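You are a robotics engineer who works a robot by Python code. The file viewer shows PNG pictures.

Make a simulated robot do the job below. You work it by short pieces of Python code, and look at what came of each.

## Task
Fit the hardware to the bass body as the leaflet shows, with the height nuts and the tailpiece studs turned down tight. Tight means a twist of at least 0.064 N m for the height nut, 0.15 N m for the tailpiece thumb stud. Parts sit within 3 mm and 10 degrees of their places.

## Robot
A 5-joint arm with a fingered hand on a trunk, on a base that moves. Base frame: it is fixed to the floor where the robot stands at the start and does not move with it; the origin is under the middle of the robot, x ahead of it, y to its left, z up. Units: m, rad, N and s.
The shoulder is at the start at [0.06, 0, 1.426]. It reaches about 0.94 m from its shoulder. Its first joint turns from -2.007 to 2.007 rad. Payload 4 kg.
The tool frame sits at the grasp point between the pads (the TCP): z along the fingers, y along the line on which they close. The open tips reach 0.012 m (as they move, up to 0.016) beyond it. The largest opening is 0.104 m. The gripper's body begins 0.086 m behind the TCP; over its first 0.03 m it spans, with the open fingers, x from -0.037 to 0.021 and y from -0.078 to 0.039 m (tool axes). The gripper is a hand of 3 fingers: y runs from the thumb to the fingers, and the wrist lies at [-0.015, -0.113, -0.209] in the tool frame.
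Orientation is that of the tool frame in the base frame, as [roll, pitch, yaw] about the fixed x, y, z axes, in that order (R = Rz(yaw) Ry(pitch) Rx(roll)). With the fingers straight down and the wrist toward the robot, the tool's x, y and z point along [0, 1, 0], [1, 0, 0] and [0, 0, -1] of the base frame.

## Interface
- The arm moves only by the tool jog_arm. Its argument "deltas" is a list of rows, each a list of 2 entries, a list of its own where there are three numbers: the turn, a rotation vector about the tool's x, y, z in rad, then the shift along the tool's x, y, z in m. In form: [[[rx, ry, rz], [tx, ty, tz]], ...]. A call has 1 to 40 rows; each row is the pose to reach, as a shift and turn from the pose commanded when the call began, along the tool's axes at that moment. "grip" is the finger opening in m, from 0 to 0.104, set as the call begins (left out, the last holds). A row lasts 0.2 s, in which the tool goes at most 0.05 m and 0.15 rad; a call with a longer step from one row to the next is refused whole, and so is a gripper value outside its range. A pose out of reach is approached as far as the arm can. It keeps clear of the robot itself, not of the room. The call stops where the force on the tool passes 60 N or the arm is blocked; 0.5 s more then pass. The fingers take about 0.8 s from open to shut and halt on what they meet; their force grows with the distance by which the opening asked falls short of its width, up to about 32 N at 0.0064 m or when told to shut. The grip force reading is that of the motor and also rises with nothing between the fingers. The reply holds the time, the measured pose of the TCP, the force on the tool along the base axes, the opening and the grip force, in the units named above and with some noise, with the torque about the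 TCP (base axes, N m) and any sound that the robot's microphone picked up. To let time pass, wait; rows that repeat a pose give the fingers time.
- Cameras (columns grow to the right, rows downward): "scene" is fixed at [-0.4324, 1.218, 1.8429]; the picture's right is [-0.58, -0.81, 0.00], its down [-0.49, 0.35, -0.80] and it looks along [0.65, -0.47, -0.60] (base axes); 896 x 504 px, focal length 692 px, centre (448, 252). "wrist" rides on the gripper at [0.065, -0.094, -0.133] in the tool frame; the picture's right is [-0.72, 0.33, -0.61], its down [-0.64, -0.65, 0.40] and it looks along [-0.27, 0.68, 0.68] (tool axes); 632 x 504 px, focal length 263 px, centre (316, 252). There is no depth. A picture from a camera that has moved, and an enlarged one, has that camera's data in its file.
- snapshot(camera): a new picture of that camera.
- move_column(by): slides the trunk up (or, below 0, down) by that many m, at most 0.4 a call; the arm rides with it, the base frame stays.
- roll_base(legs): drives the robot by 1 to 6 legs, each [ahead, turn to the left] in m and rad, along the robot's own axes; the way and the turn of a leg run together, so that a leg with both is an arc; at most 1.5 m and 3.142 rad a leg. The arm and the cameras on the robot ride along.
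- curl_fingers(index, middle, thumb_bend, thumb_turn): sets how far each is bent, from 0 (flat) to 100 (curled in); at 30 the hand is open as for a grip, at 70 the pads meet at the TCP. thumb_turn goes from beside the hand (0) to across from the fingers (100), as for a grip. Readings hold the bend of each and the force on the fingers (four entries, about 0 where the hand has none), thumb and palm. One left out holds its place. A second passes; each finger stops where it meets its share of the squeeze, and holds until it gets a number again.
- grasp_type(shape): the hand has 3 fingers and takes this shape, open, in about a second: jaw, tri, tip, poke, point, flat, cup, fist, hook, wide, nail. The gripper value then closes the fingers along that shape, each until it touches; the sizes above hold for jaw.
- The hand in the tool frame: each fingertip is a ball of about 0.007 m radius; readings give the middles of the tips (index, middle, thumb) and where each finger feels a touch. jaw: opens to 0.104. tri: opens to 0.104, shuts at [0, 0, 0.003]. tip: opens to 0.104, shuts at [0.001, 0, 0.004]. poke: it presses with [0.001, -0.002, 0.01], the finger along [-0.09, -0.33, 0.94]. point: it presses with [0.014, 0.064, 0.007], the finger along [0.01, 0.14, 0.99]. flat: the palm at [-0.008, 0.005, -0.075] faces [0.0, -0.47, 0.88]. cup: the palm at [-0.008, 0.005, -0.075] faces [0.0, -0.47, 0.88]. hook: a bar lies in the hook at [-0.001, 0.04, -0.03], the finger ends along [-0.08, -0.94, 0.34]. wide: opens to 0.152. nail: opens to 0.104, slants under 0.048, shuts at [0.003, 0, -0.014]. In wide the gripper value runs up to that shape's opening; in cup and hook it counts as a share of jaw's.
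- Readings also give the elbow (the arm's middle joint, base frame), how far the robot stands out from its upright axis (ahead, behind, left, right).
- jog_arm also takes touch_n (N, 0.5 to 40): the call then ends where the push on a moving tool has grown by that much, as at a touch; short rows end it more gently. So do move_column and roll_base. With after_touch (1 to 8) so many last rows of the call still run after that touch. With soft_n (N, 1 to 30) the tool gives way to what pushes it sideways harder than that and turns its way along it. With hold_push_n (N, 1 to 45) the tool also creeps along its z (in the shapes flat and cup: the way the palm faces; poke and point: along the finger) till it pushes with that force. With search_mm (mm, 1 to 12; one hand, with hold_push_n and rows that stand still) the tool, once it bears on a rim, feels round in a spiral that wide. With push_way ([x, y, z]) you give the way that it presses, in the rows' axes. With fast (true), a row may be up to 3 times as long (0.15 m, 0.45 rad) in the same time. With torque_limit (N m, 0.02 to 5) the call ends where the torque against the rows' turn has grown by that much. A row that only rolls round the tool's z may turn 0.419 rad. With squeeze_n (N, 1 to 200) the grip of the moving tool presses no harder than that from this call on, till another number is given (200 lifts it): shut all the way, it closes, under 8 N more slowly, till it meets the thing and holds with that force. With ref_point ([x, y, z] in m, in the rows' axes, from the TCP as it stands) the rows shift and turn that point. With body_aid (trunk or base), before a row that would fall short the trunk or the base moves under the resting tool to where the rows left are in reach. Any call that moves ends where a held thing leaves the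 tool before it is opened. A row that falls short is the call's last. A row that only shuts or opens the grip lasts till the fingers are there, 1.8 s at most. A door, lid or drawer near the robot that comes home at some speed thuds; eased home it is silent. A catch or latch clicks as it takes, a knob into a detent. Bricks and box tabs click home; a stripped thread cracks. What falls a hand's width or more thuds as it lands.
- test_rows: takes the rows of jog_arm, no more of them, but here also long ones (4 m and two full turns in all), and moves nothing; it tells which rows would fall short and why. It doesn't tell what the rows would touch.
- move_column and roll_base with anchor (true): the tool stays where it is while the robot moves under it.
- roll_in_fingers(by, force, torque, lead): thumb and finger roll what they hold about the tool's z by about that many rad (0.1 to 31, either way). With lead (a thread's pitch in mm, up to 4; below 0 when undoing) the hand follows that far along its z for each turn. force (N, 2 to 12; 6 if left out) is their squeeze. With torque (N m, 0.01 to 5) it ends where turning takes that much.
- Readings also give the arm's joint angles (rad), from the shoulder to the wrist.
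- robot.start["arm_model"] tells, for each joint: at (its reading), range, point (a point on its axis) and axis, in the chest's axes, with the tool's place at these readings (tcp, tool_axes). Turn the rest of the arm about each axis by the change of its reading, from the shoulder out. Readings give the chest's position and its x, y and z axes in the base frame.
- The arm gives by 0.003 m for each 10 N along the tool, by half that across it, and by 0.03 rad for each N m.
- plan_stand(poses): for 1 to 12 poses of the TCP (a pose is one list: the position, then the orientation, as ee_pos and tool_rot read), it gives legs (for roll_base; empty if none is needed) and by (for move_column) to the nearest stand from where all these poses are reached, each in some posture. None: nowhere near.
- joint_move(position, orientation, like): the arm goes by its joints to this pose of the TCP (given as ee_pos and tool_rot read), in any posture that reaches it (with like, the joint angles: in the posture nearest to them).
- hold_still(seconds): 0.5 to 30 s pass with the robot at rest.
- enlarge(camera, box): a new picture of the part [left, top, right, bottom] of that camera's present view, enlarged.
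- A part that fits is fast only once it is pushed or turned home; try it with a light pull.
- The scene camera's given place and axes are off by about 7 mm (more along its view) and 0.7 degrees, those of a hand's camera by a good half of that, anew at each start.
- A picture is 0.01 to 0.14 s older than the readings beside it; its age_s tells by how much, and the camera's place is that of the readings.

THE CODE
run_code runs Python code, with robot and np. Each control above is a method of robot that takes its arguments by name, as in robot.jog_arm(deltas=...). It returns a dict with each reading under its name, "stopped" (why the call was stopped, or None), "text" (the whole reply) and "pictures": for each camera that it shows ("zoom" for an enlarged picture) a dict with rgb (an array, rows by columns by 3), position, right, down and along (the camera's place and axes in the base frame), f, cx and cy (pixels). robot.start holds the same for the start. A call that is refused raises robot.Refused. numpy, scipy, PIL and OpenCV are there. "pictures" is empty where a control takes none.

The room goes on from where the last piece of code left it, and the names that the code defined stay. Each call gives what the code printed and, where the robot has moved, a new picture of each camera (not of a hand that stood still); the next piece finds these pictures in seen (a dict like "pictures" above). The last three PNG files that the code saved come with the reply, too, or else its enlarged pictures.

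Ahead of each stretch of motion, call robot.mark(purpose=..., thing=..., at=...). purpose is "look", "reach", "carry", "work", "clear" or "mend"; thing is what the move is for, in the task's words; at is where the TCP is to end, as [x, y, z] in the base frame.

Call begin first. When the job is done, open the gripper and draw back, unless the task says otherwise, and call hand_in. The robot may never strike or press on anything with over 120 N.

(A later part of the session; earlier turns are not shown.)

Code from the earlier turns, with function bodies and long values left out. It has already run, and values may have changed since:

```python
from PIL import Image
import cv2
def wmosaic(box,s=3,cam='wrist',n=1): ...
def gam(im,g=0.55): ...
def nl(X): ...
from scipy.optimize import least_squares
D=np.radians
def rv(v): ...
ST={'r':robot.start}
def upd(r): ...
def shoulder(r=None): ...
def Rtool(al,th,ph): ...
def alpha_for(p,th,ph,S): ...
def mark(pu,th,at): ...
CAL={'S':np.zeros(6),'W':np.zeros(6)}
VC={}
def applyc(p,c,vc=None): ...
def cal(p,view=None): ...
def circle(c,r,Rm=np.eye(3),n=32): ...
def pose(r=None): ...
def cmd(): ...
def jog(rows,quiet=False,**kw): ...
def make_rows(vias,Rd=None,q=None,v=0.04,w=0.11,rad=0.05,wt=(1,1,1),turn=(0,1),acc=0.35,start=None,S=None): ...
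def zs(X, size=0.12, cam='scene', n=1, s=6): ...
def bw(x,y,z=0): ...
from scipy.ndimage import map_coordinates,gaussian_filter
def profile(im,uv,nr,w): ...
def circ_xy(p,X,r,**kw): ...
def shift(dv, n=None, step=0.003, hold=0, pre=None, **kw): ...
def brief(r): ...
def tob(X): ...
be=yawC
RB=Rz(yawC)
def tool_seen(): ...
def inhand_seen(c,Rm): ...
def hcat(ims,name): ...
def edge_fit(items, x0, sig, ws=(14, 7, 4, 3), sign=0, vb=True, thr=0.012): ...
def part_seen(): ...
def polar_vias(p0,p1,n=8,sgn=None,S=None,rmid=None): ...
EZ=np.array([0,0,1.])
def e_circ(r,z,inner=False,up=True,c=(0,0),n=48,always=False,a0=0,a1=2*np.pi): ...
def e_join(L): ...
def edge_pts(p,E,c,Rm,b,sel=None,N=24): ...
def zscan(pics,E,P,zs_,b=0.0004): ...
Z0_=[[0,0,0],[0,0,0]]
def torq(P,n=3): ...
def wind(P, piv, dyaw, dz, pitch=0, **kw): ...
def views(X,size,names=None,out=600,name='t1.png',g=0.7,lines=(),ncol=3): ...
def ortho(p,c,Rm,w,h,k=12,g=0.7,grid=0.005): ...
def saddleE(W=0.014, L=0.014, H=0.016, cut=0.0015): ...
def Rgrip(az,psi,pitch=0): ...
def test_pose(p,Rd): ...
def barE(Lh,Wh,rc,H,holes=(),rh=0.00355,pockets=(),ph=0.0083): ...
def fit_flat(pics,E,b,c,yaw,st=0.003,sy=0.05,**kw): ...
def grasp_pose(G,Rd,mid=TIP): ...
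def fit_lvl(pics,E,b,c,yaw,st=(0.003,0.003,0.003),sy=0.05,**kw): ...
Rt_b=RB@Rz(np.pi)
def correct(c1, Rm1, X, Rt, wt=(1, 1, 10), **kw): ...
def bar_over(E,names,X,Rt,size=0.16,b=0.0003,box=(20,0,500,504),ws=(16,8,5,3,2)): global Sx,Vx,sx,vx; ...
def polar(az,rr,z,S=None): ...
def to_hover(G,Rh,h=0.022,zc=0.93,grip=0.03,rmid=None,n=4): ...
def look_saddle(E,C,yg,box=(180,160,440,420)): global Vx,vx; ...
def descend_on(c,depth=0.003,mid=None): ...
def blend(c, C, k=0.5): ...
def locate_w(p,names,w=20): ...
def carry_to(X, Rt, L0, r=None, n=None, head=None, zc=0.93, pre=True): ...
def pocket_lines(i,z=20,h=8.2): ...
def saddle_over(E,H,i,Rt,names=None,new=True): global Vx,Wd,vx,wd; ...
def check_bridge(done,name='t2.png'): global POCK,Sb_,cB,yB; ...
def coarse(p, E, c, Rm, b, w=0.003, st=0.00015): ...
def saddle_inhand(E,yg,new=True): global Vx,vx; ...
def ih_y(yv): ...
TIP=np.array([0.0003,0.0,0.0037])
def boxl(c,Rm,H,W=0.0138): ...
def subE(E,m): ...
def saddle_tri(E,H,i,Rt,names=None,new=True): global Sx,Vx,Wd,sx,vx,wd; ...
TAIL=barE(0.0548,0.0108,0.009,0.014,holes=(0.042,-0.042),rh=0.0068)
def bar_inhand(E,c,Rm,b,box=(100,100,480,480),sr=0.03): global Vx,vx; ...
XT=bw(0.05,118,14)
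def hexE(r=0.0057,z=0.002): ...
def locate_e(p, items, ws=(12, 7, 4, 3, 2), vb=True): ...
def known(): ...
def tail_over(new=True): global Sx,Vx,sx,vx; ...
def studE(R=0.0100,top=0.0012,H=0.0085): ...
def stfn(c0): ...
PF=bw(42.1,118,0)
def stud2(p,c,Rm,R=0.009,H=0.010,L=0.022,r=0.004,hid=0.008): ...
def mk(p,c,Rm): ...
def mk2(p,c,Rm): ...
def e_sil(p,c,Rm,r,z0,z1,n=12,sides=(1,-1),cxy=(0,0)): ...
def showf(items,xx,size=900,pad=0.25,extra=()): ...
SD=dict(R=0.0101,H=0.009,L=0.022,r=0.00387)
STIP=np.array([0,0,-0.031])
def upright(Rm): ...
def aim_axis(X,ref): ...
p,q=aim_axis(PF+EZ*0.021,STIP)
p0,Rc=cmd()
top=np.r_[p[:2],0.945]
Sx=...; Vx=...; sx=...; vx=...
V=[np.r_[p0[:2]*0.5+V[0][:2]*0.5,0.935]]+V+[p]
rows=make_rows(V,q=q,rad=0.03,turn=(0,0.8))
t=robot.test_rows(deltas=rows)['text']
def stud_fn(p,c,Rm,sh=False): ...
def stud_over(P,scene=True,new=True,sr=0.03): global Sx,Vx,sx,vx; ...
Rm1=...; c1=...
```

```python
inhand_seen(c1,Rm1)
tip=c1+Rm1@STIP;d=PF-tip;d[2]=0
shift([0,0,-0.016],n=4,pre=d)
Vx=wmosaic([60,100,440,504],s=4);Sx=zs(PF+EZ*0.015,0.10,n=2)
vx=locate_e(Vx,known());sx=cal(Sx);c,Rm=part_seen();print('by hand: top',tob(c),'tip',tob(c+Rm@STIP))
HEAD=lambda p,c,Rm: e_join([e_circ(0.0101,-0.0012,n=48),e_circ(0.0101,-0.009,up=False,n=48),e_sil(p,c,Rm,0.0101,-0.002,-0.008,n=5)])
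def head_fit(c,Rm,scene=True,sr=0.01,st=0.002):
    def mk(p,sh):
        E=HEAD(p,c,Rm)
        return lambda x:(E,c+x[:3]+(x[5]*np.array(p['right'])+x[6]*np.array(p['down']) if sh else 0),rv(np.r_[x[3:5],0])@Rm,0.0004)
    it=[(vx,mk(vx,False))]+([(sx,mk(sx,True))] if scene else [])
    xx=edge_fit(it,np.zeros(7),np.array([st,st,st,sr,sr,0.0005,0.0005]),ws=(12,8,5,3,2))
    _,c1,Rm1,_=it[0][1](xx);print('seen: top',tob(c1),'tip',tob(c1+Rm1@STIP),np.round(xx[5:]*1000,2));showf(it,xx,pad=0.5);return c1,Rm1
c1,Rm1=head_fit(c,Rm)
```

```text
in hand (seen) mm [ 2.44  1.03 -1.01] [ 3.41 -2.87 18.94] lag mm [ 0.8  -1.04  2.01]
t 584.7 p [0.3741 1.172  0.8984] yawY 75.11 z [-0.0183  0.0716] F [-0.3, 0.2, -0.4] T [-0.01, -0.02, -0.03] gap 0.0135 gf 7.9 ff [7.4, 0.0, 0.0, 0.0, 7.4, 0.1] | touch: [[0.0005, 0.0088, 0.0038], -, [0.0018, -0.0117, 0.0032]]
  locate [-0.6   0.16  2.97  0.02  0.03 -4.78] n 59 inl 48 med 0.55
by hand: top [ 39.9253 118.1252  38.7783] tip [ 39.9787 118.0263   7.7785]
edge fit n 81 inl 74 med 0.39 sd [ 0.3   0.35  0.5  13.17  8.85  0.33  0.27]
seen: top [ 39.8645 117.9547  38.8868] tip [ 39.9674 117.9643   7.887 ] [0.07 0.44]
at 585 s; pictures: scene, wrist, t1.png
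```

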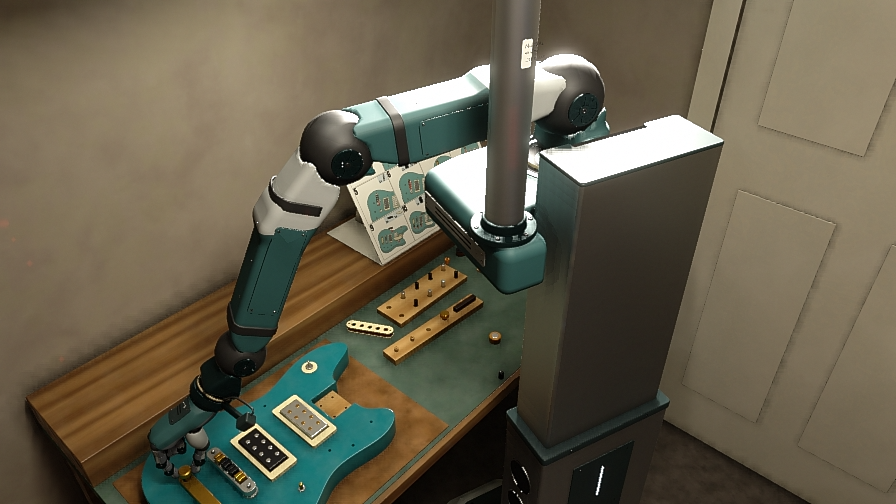

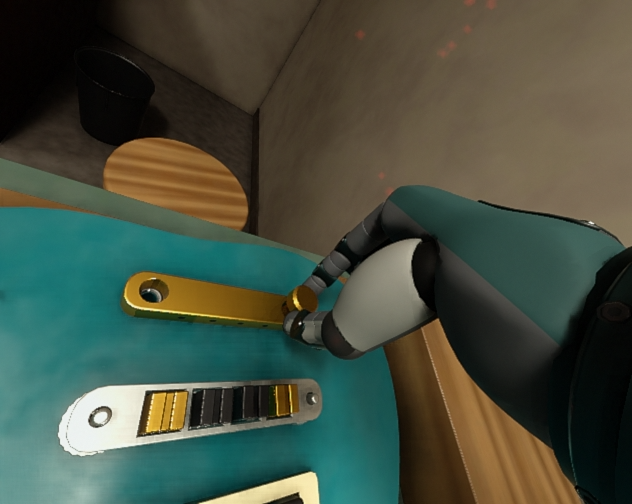

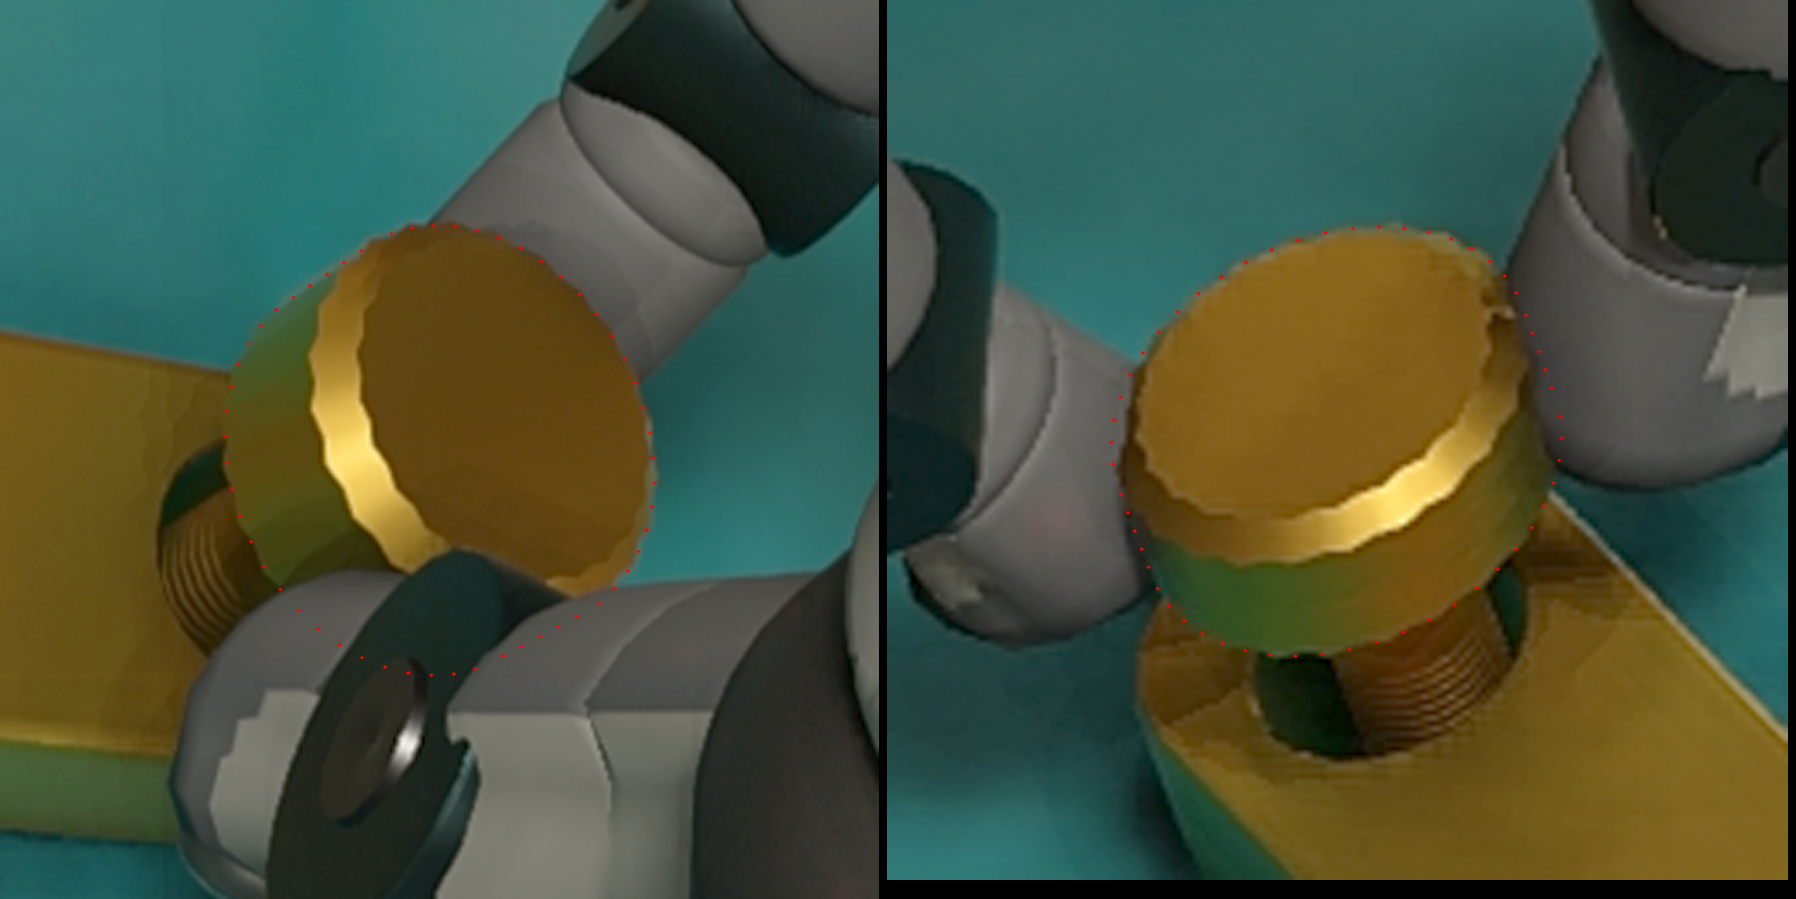

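```python
tip=c1+Rm1@STIP;d=PF-tip;d[2]=0
shift([0,0,-0.003],n=2,pre=d*0.85)
Vx=wmosaic([60,100,440,504],s=4);Sx=zs(PF+EZ*0.015,0.10,n=2)
vx=locate_e(Vx,known());sx=cal(Sx);c,Rm=part_seen();print('by hand: top',tob(c),'tip',tob(c+Rm@STIP))
c1,Rm1=head_fit(c,Rm)
```

```text
t 585.3 p [0.3756 1.1721 0.8956] yawY 75.06 z [-0.0165  0.0701] F [-0.5, -0.2, -0.2] T [0.01, -0.03, 0.01] gap 0.0135 gf 8.2 ff [7.3, 0.1, 0.0, 0.1, 7.4, 0.0] | touch: [[0.0004, 0.0083, 0.0043], -, [0.0008, -0.011, 0.0031]]
  locate [ 0.05 -0.72  1.16 -0.02 -0.04 -7.42] n 64 inl 41 med 0.79
by hand: top [ 43.7708 118.7589  33.7968] tip [ 43.8342 118.6599   2.797 ]
edge fit n 81 inl 73 med 0.31 sd [ 0.33  0.38  0.56 10.48  8.91  0.37  0.3 ]
seen: top [ 43.6056 118.5559  34.0289] tip [ 43.7186 118.5103   3.0292] [0.66 0.14]
at 585 s; pictures: scene, wrist, t1.png
```

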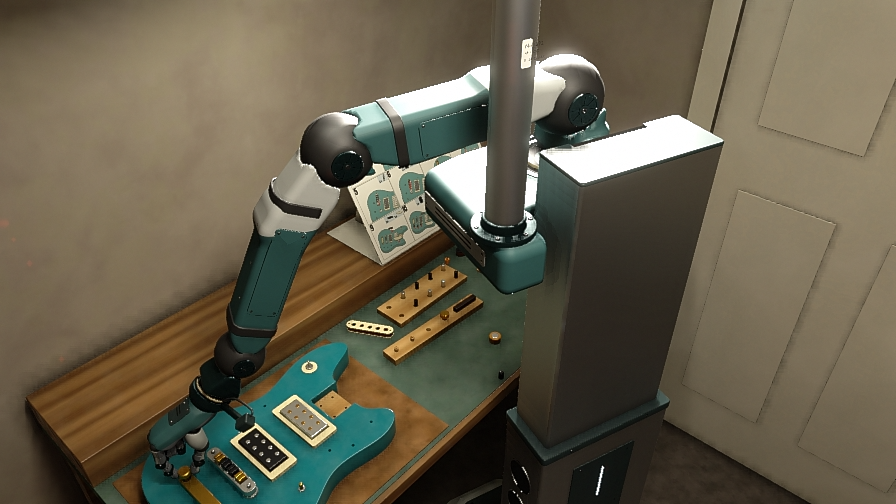

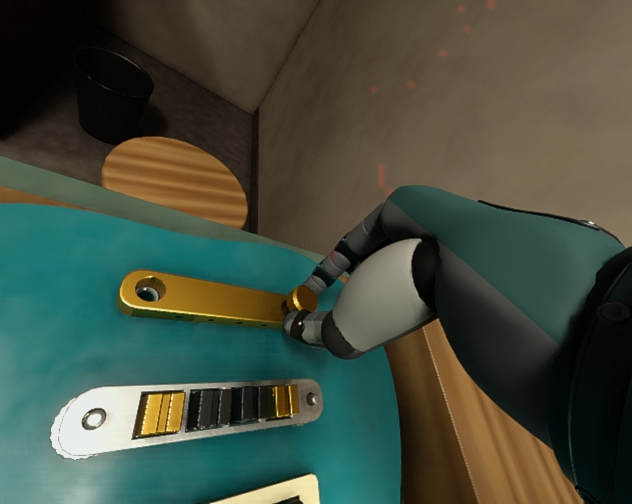

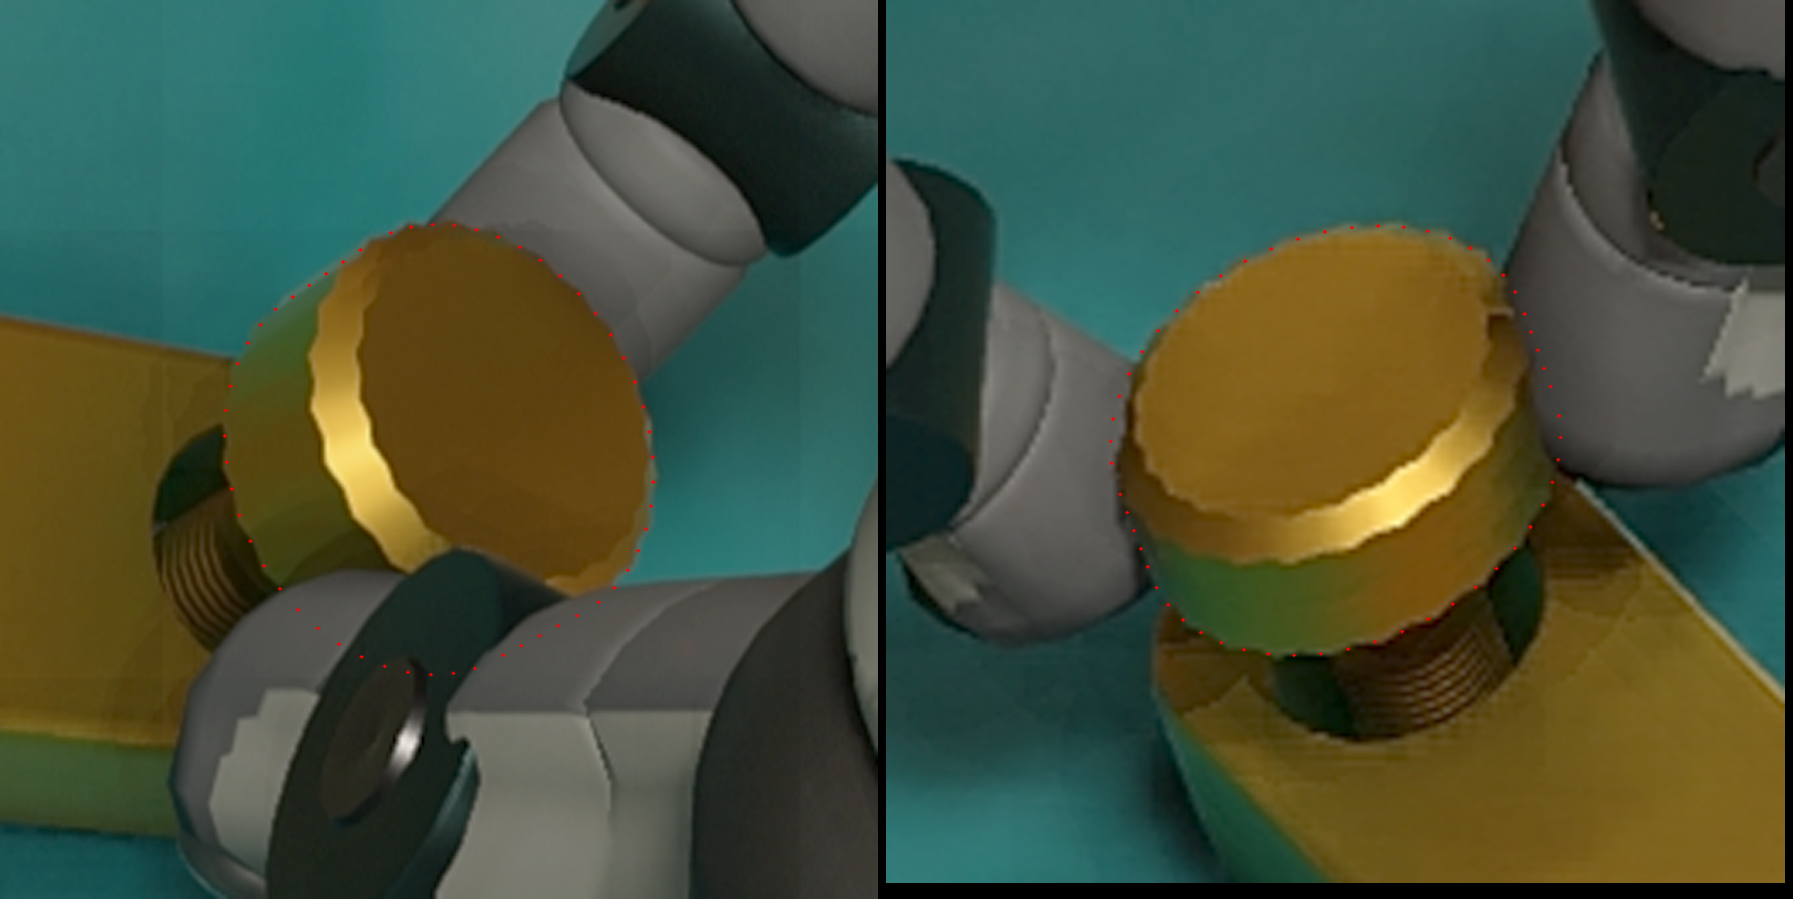

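```python
print('XT',tob(XT),'pose',tob(pose()[0]),'cmd',tob(cmd()[0]),'ee',tob(np.array(ST['r']['ee_pos'])))
Vx=wmosaic([20,180,440,504],s=4)
cT=bw(0.4,118.2,14);print(tob(XT),np.round(RB.T@Rt_b,3))
def known2(): return known()+[(TAIL,cT,Rt_b,0.0012)]
vx=locate_e(Vx,known2());c,Rm=part_seen();print('by hand: top',tob(c),'tip',tob(c+Rm@STIP))
im=gam(vx['rgb'],0.7).copy()
for it in known2():
    for u,v in edge_pts(vx,*it)[0]:
        if 0<u<im.shape[1] and 0<v<im.shape[0]: cv2.circle(im,(int(u),int(v)),2,(255,0,0),-1)
Image.fromarray(im).save('t1.png')
```

```text
XT [  0.05 118.    14.  ] pose [ 45.0638 118.2334  31.4784] cmd [ 44.6685 117.2117  31.3739] ee [ 43.6503 117.0649  31.2468]
[  0.05 118.    14.  ] [[-1. -0.  0.]
 [ 0. -1.  0.]
 [ 0.  0.  1.]]
  locate [ 0.11 -0.29  1.49 -7.83 -0.28 -0.05] n 158 inl 131 med 0.26
by hand: top [ 43.2516 118.9312  33.4836] tip [ 43.2645 118.5958   2.4855]
at 585 s; pictures: t1.png
```

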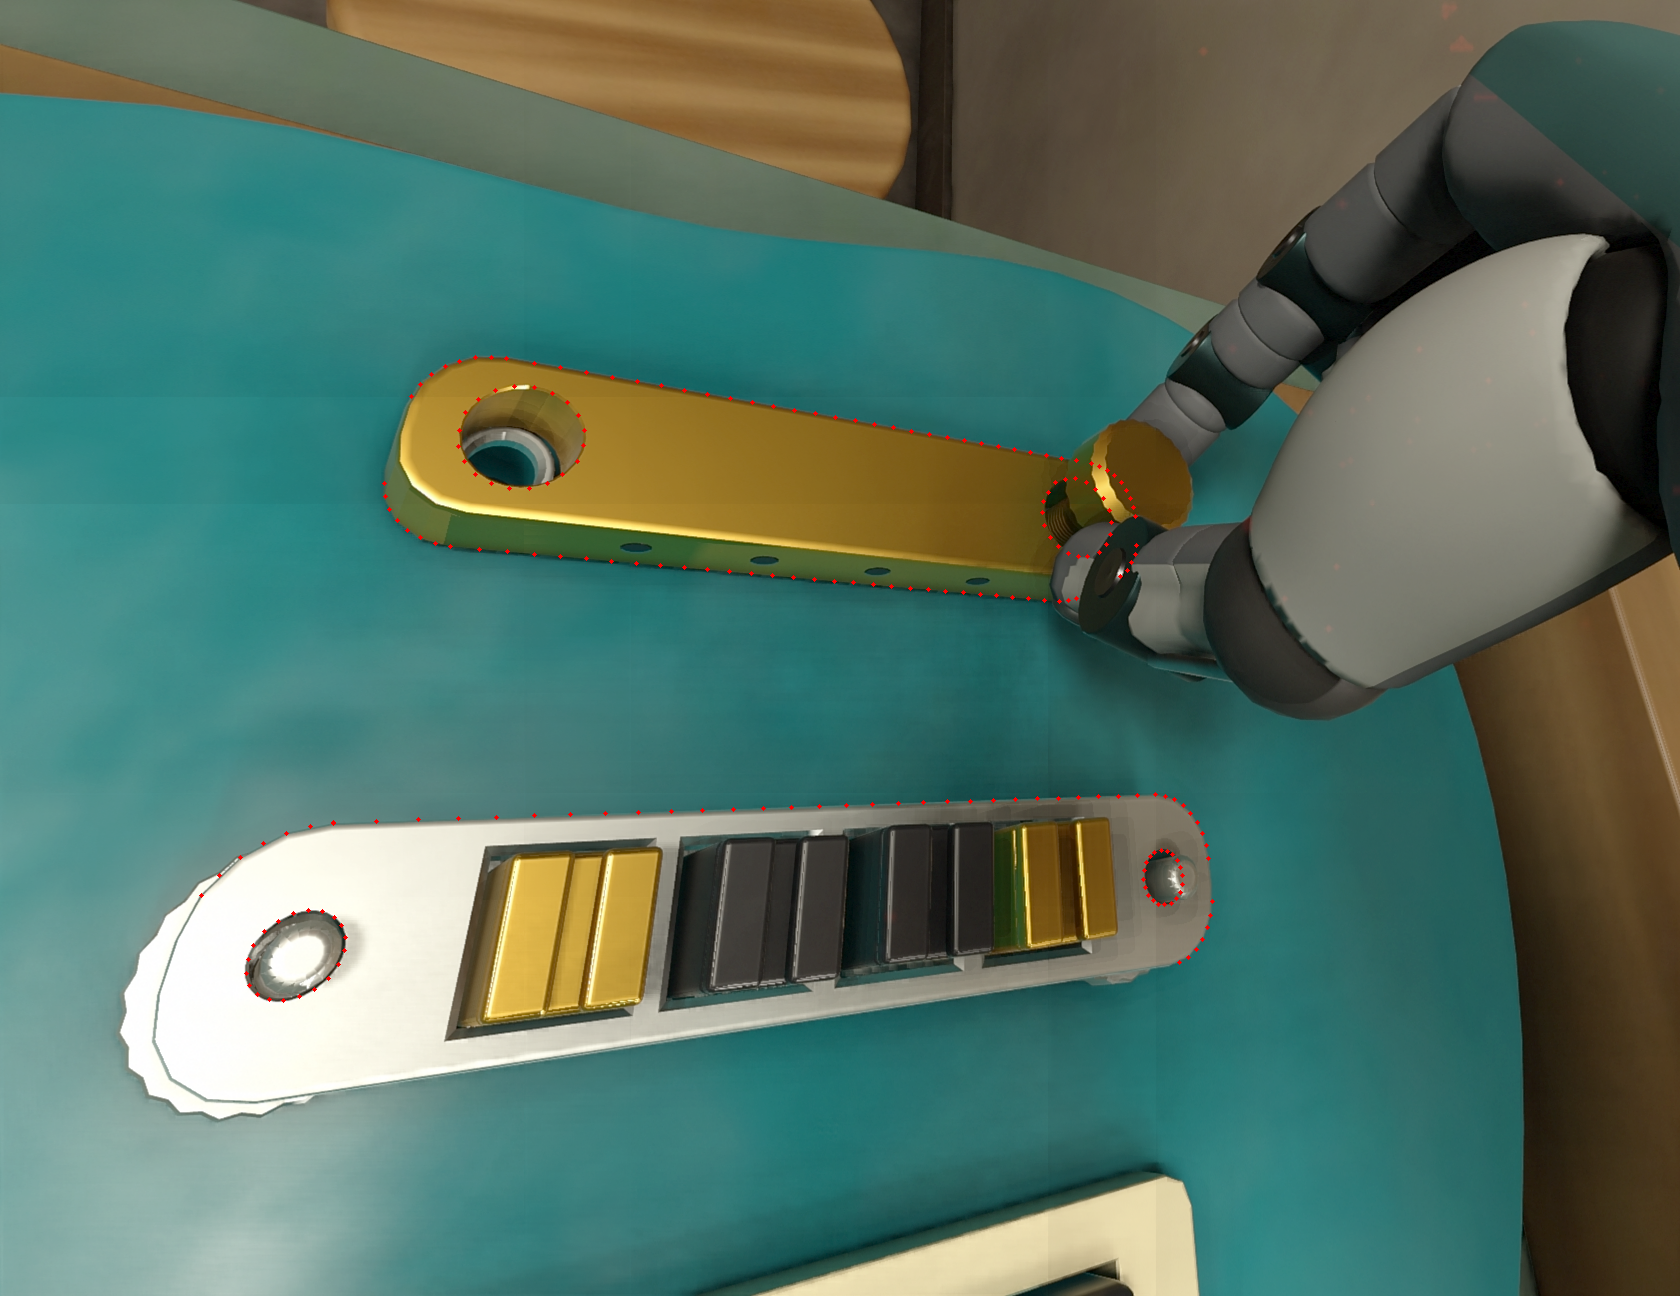

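```python
def locate_e(p,items,ws=(12,7,4,3,2),vb=True,st=0.0005,sr=0.0005):
    x=np.zeros(6);im=gaussian_filter((p['rgb']/255.)**0.7,(0.8,0.8,0))
    for w in ws:
        q=applyc(p,CAL['W'],x);M=[]
        for it in items:
            uv,nn,sel=edge_pts(q,*it);t,G,Gs=profile(im,uv,nn,w);i=G.argmax(1);ar=np.arange(len(i));g=G[ar,i];ii=np.clip(i,1,len(t)-2)
            a,b,c=G[ar,ii-1],G[ar,ii],G[ar,ii+1];d=t[ii]+0.5*np.clip(0.5*(a-c)/np.minimum(a-2*b+c,-1e-9),-1,1)
            ok=(g>0.012)&(i>0)&(i<len(t)-1)&(uv[:,0]>3)&(uv[:,1]>3)&(uv[:,0]<im.shape[1]-3)&(uv[:,1]<im.shape[0]-3);M.append((uv+nn*d[:,None],nn,ok,sel))
        def res(y):
            q=applyc(p,CAL['W'],y);return np.r_[np.concatenate([(((edge_pts(q,*it,sel=m[3])[0]-m[0])*m[1]).sum(1))[m[2]] for it,m in zip(items,M)]),y[:3]/st,y[3:]/sr]
        s=least_squares(res,x,x_scale=0.001,loss='cauchy',f_scale=max(1.0,w/4));x=s.x
    e=s.fun[:-6]
    if vb: print('  locate',np.round(x*1000,2),'n',len(e),'inl',int((abs(e)<1).sum()),'med',np.median(abs(e)).round(2))
    VC['now']=x;return applyc(p,CAL['W'],x)
for st,sr in((0.002,0.004),(0.001,0.002),(0.003,0.01)):
    vx=locate_e(Vx,known2(),st=st,sr=sr);c,Rm=part_seen();print('by hand: top',tob(c),'tip',tob(c+Rm@STIP))
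vx=locate_e(Vx,known2(),st=0.002,sr=0.004);c,Rm=part_seen()
c1,Rm1=head_fit(c,Rm)
# the tailpiece's hole in the scene picture
o=circ_xy(sx,PF+EZ*0.014,0.0065,w=8,arc=(be+D(100),be+D(260)));print(tob(o[0]),o[1:3])
cc,yy=fit_flat([sx],TAIL,0.0012,cT,np.arctan2(Rt_b[1,0],Rt_b[0,0]),ws=(10,6,4,3),sy=0.001);print('tail by scene',tob(cc))
```

```text
locate [-0.13 -0.4   1.33 -6.95 -1.88 -0.29] n 158 inl 132 med 0.25
by hand: top [ 43.2394 118.9215  33.5289] tip [ 43.3071 118.6007   2.5306]
  locate [-0.08 -0.37  1.36 -7.16 -1.57 -0.27] n 159 inl 130 med 0.25
by hand: top [ 43.2438 118.9219  33.5188] tip [ 43.3005 118.5971   2.5206]
  locate [-0.13 -0.38  1.34 -7.09 -1.88 -0.26] n 156 inl 131 med 0.24
by hand: top [ 43.2382 118.9229  33.5305] tip [ 43.305  118.598    2.5322]
  locate [-0.13 -0.4   1.33 -6.95 -1.88 -0.29] n 158 inl 132 med 0.25
edge fit n 82 inl 75 med 0.4 sd [ 0.34  0.4   0.57 10.98  8.87  0.38  0.31]
seen: top [ 42.8173 118.5344  34.128 ] tip [ 42.8832 118.2876   3.1291] [ 0.22 -0.22]
[ 42.1941 118.3983  14.    ] (np.float64(0.006565), np.float64(0.28973898072591936))
edge fit n 56 inl 45 med 0.23 sd [0.14 0.06 0.92]
tail by scene [  0.9486 118.2194  14.    ]
at 585 s; pictures: t1.png
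```

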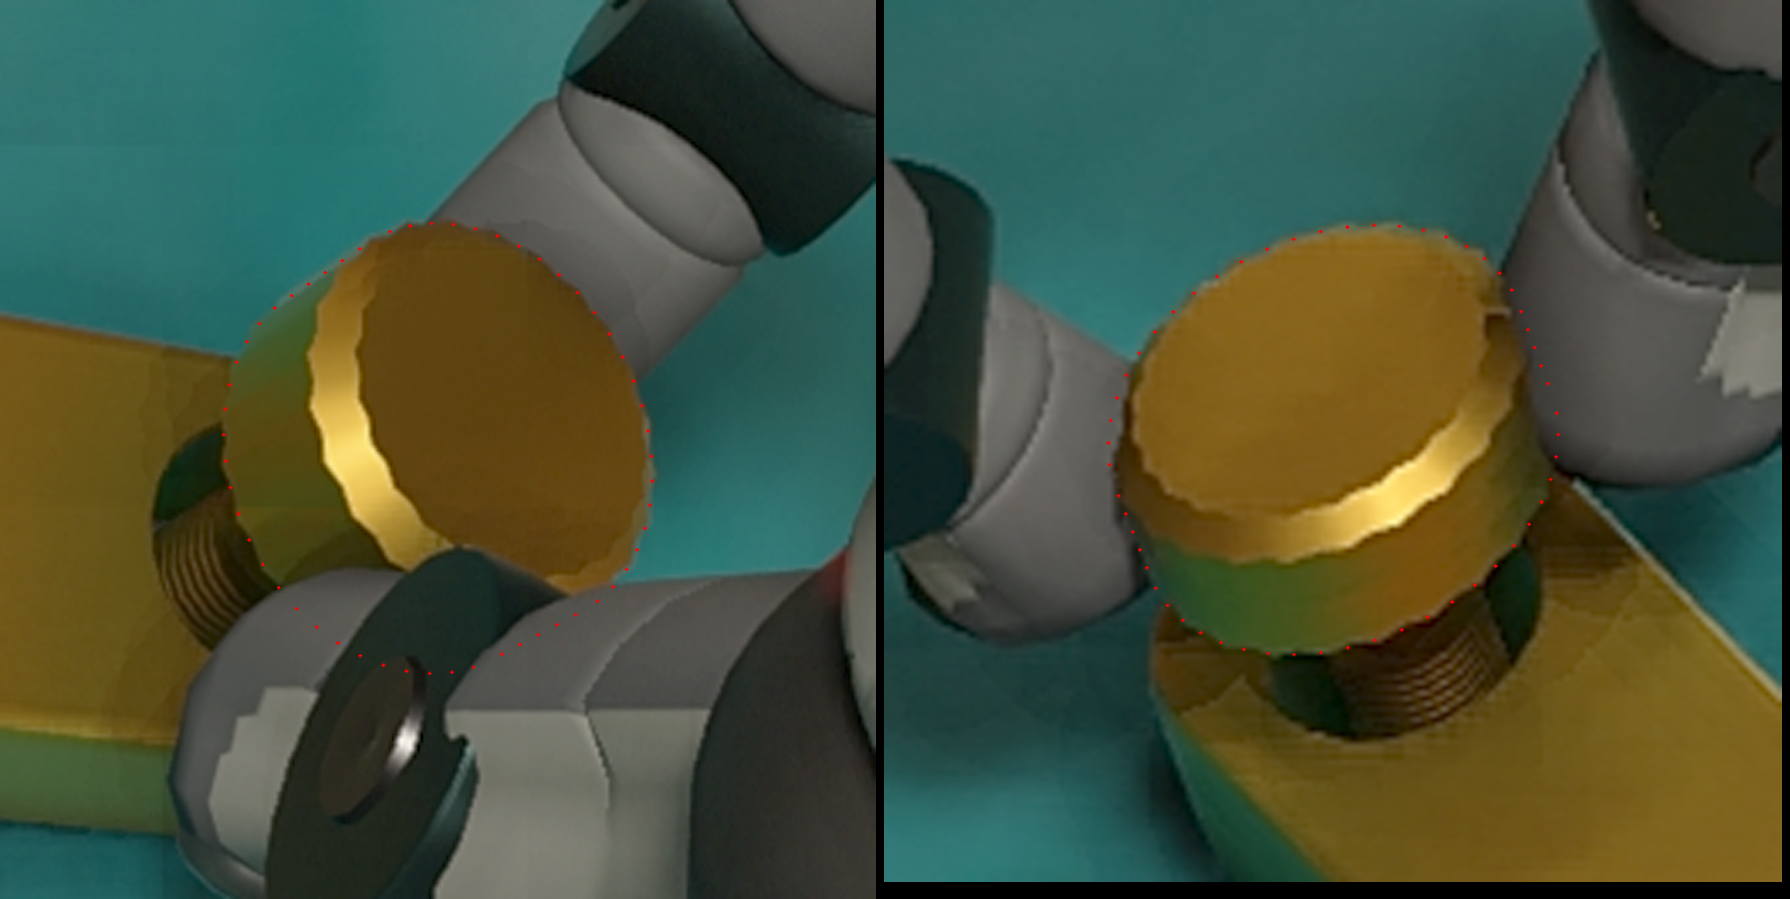

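```python
inhand_seen(c1,Rm1)
shift([0,0,-0.0096],n=8,pre=RB@np.array([-0.0004,-0.0001,0]),touch_n=3)
def stud_look(P,scene=True,sr=0.01,free=True):
    global Vx,Sx,vx,sx
    Vx=wmosaic([20,180,440,504],s=4);vx=locate_e(Vx,known2(),st=0.002,sr=0.004)
    if scene: Sx=zs(P+EZ*0.015,0.10,n=2);sx=cal(Sx)
    c,Rm=part_seen();print('by hand: top',tob(c),'tip',tob(c+Rm@STIP))
    return head_fit(c,Rm,scene=scene,sr=sr)
c1,Rm1=stud_look(PF,sr=0.03);torq(PF,1)
```

```text
in hand (seen) mm [ 2.64  0.52 -1.63] [ 3.3  -2.78 18.94] lag mm [ 0.21 -0.29  1.01]
t 587.5 p [0.3764 1.1736 0.8902] yawY 75.06 z [-0.0165  0.0701] F [1.2, 1.1, 0.8] T [-0.02, 0.01, -0.01] gap 0.0153 gf 7.7 ff [8.6, 0.1, 0.0, 0.0, 7.1, 0.0] STOPPED: stopped in row 8: the force on the tool changed by as much as was asked; the commanded pose now lies on the row's line, as far along as the tool got | touch: [[0.0009, 0.0093, 0.0036], -, [0.002, -0.0101, 0.0035]] / stopped in row 8: the force on the tool changed by as much as was asked; the commanded pose now lies on the row's line, as far along as the tool got
  locate [ 0.11  1.23  1.15 -8.27 -0.5  -0.4 ] n 152 inl 130 med 0.29
by hand: top [ 42.6981 118.2572  27.237 ] tip [ 42.7669 118.0024  -3.7619]
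edge fit n 82 inl 73 med 0.36 sd [ 0.28  0.32  0.48 19.42 15.89  0.31  0.26]
seen: top [ 42.0951 118.2328  28.0291] tip [ 42.0086 118.3513  -2.9706] [ 0.08 -0.16]
twist about the thread [0.024] mean 0.024 F [1.65 1.13 0.73]
at 588 s; pictures: scene, wrist, t1.png
```

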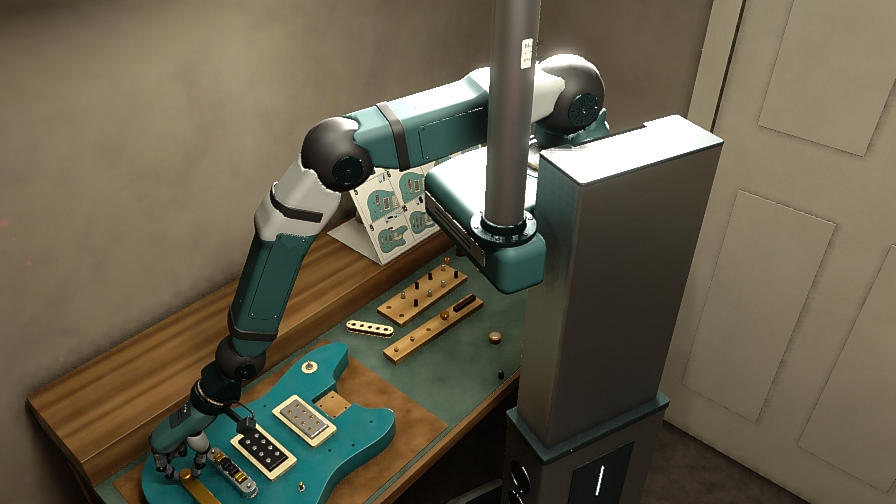

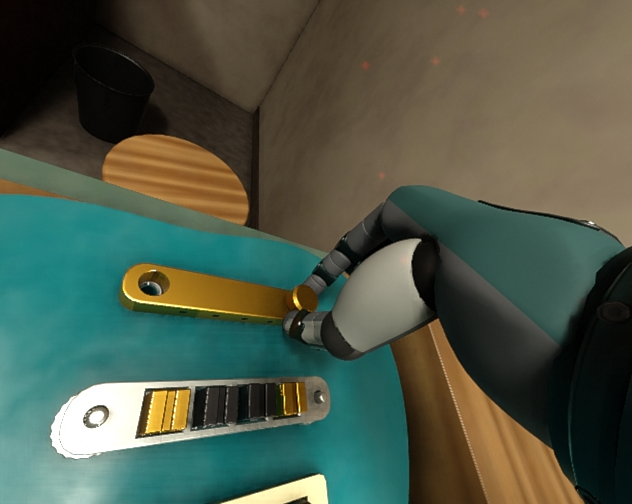

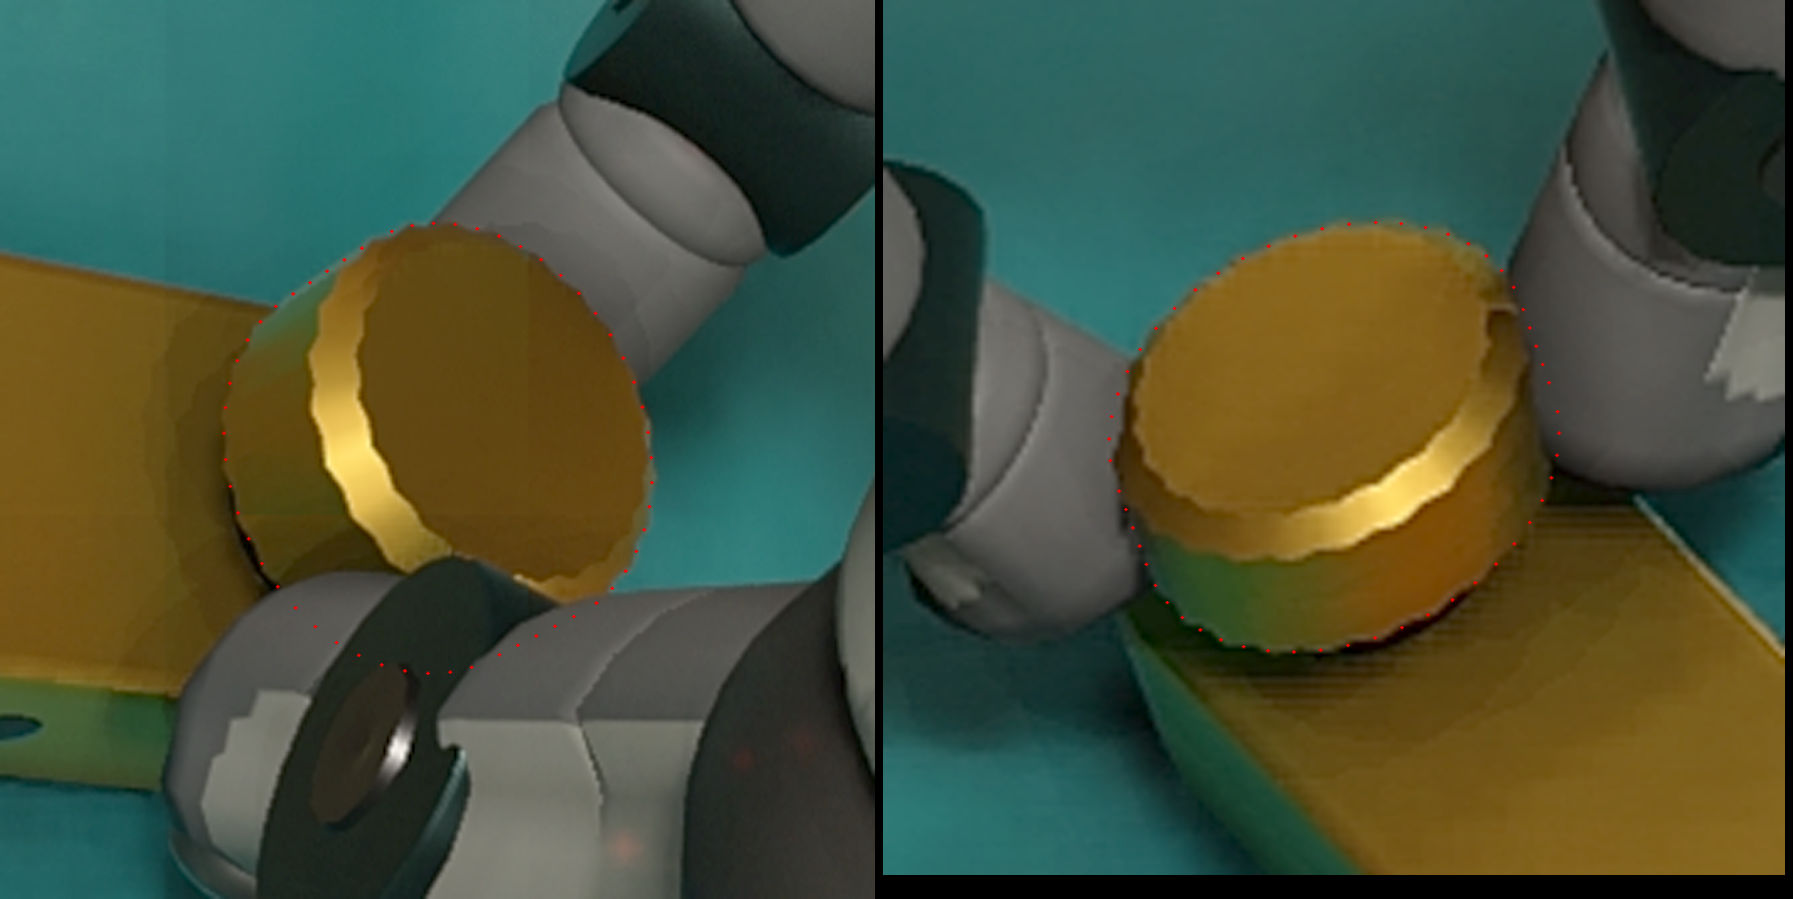

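```python
mark('work','tailpiece thumb stud',PF+EZ*0.024)
ps,Rs=tool_seen();zb=tob(ps+Rs@TIP)[2];print('ball mid',tob(ps+Rs@TIP))
F=np.array([1.65,1.13,0])
jog([Z0_],grip=0.026,squeeze_n=200)
wind(PF+F*0.0004,TIP,0,(24.2-zb)/1000,pitch=D(-2.5))
def stud_z(P,z0,scene=True):
    global Vx,Sx,vx,sx
    Vx=wmosaic([20,180,440,504],s=4);vx=locate_e(Vx,known2(),st=0.002,sr=0.004)
    pics=[vx]
    if scene: Sx=zs(P+EZ*0.015,0.10,n=2);sx=cal(Sx);pics.append(sx)
    Z=z0+np.arange(-0.006,0.006,0.0001);E=studE(0.0101,0.0012,0.009)
    z=[zscan([p],E,P,Z)[0] for p in pics]
    ps,Rs=tool_seen();print('top z mm',np.round(np.array(z)*1000,1),'ball mid',tob(ps+Rs@TIP),'axis in tool',np.round(Rs.T@(P+EZ*(z[0]-0.004)-ps)*1000,1))
    c1,Rm1=head_fit(P+EZ*z[0],np.eye(3),scene=scene,sr=0.002,st=0.001)
    return z[0]
stud_z(PF,0.028)
```

```text
ball mid [ 44.4819 117.0111  21.8892]
t 589.3 p [0.376  1.1731 0.8899] yawY 75.06 z [-0.0165  0.0701] F [-0.2, 1.0, -0.3] T [-0.01, -0.02, 0.01] gap 0.0261 gf 0.1 ff [0.0, 0.1, 0.0, 0.0, 0.0, 0.0] | mean force: [0.72, 0.47, 0.43]
[-1.6  1.3  2.3] [-2.4997  0.1926]
t 590.2 p [0.3749 1.1726 0.8912] yawY 77.76 z [0.0055 0.0393] F [0.6, 0.5, -0.2] T [0.01, -0.01, 0.0] gap 0.0263 gf 0.0 ff [0.0, 0.0, 0.1, 0.0, 0.1, 0.0] | 
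  locate [ 0.74  1.61 -0.12 -8.89 -1.61  0.  ] n 165 inl 145 med 0.22
top z mm [28.2 28.1] ball mid [ 42.9148 117.9942  22.7043] axis in tool [ 1.  -0.3  2.2]
edge fit n 101 inl 93 med 0.33 sd [0.22 0.21 0.35 2.   2.03 0.21 0.18]
seen: top [ 42.0273 118.1485  28.1799] tip [ 42.0229 118.1529  -2.8201] [ 0.05 -0.04]
at 590 s; pictures: scene, wrist, t1.png
```

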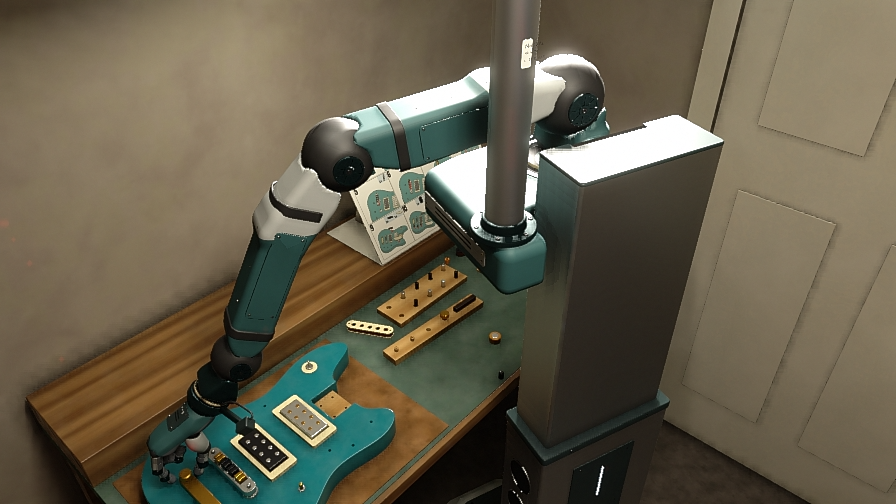

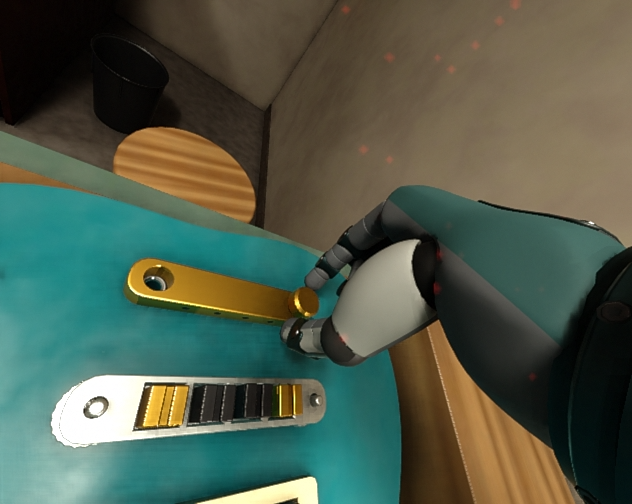

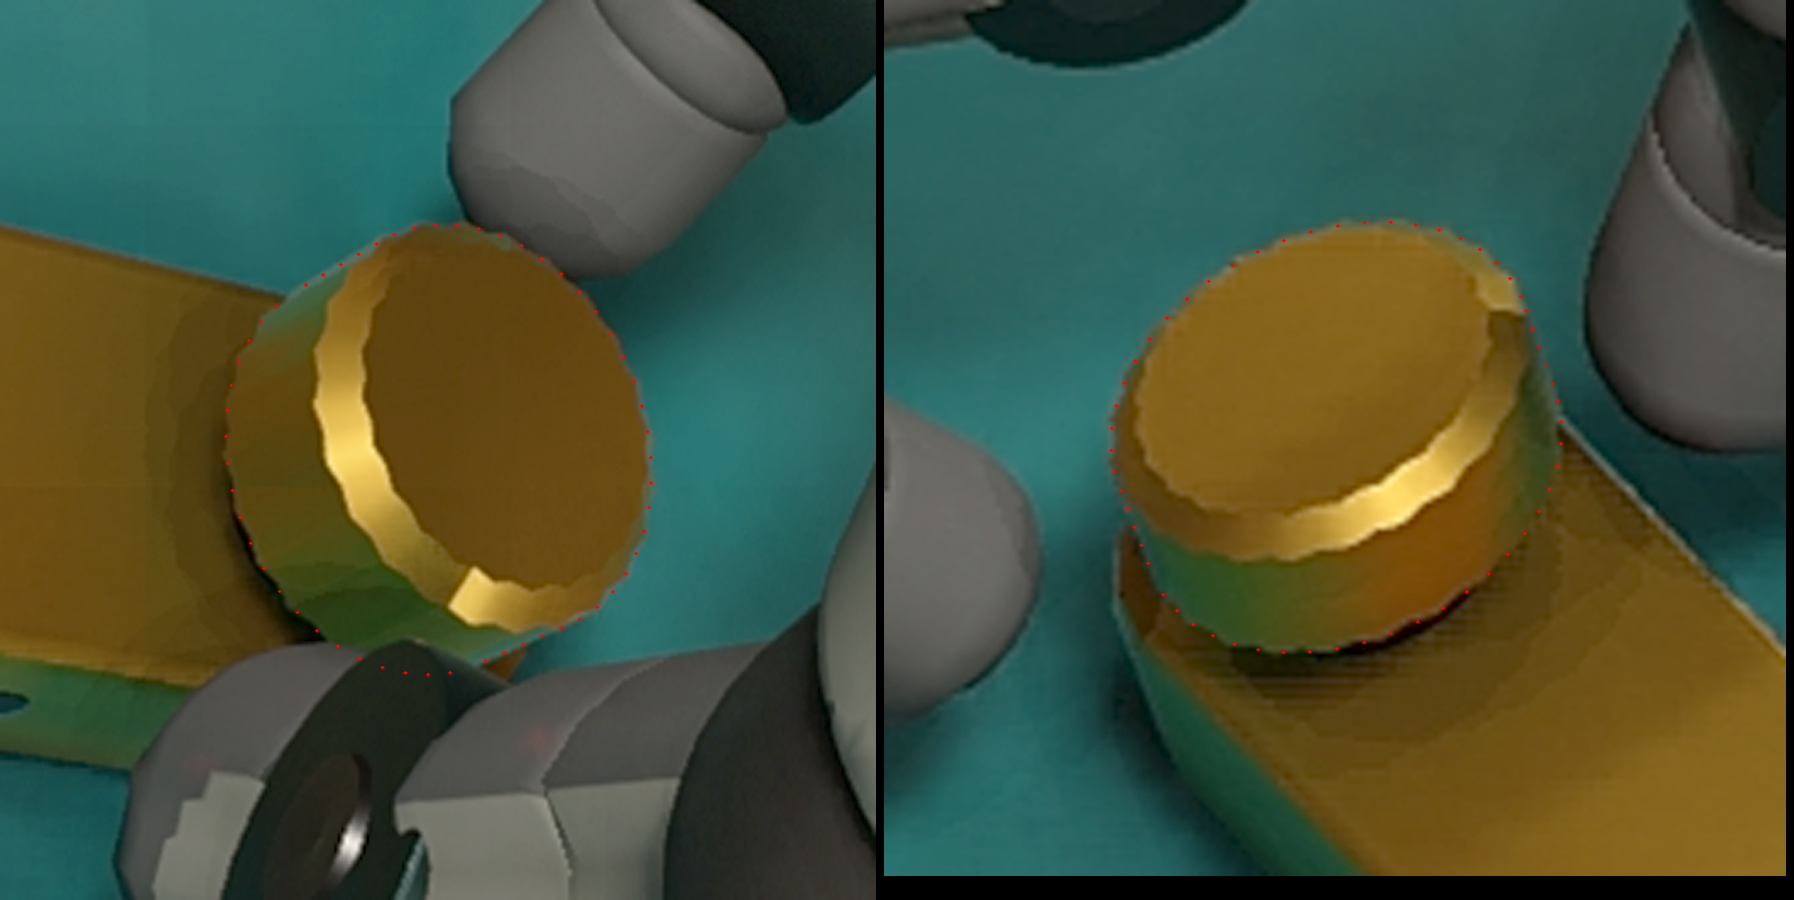

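```python
r=upd(robot.roll_in_fingers(by=18.85,force=6,torque=0.19,lead=0.5));brief(r)
z=stud_z(PF,0.026)
```

```text
t 641.7 p [0.3749 1.1738 0.8902] yawY 77.69 z [0.0035 0.0397] F [-0.6, 0.1, -0.5] T [0.01, -0.04, -0.03] gap 0.0184 gf 0.0 ff [0.1, 0.0, 0.0, 0.1, 0.1, 0.0] | mean force: [0.85, -0.04, -0.1] / fingers rolled: 18.832 / strokes: 25
  locate [-0.31  0.32  1.18 -6.24 -1.23 -0.14] n 160 inl 146 med 0.24
top z mm [23.1 23. ] ball mid [ 43.0459 118.1929  22.28  ] axis in tool [ 1.1 -0.7  6.9]
edge fit n 94 inl 89 med 0.36 sd [0.25 0.28 0.44 2.01 1.99 0.26 0.24]
seen: top [ 41.7441 118.0927  23.4149] tip [ 41.7454 118.096   -7.5851] [-0.15  0.06]
at 642 s; pictures: scene, wrist, t1.png
```

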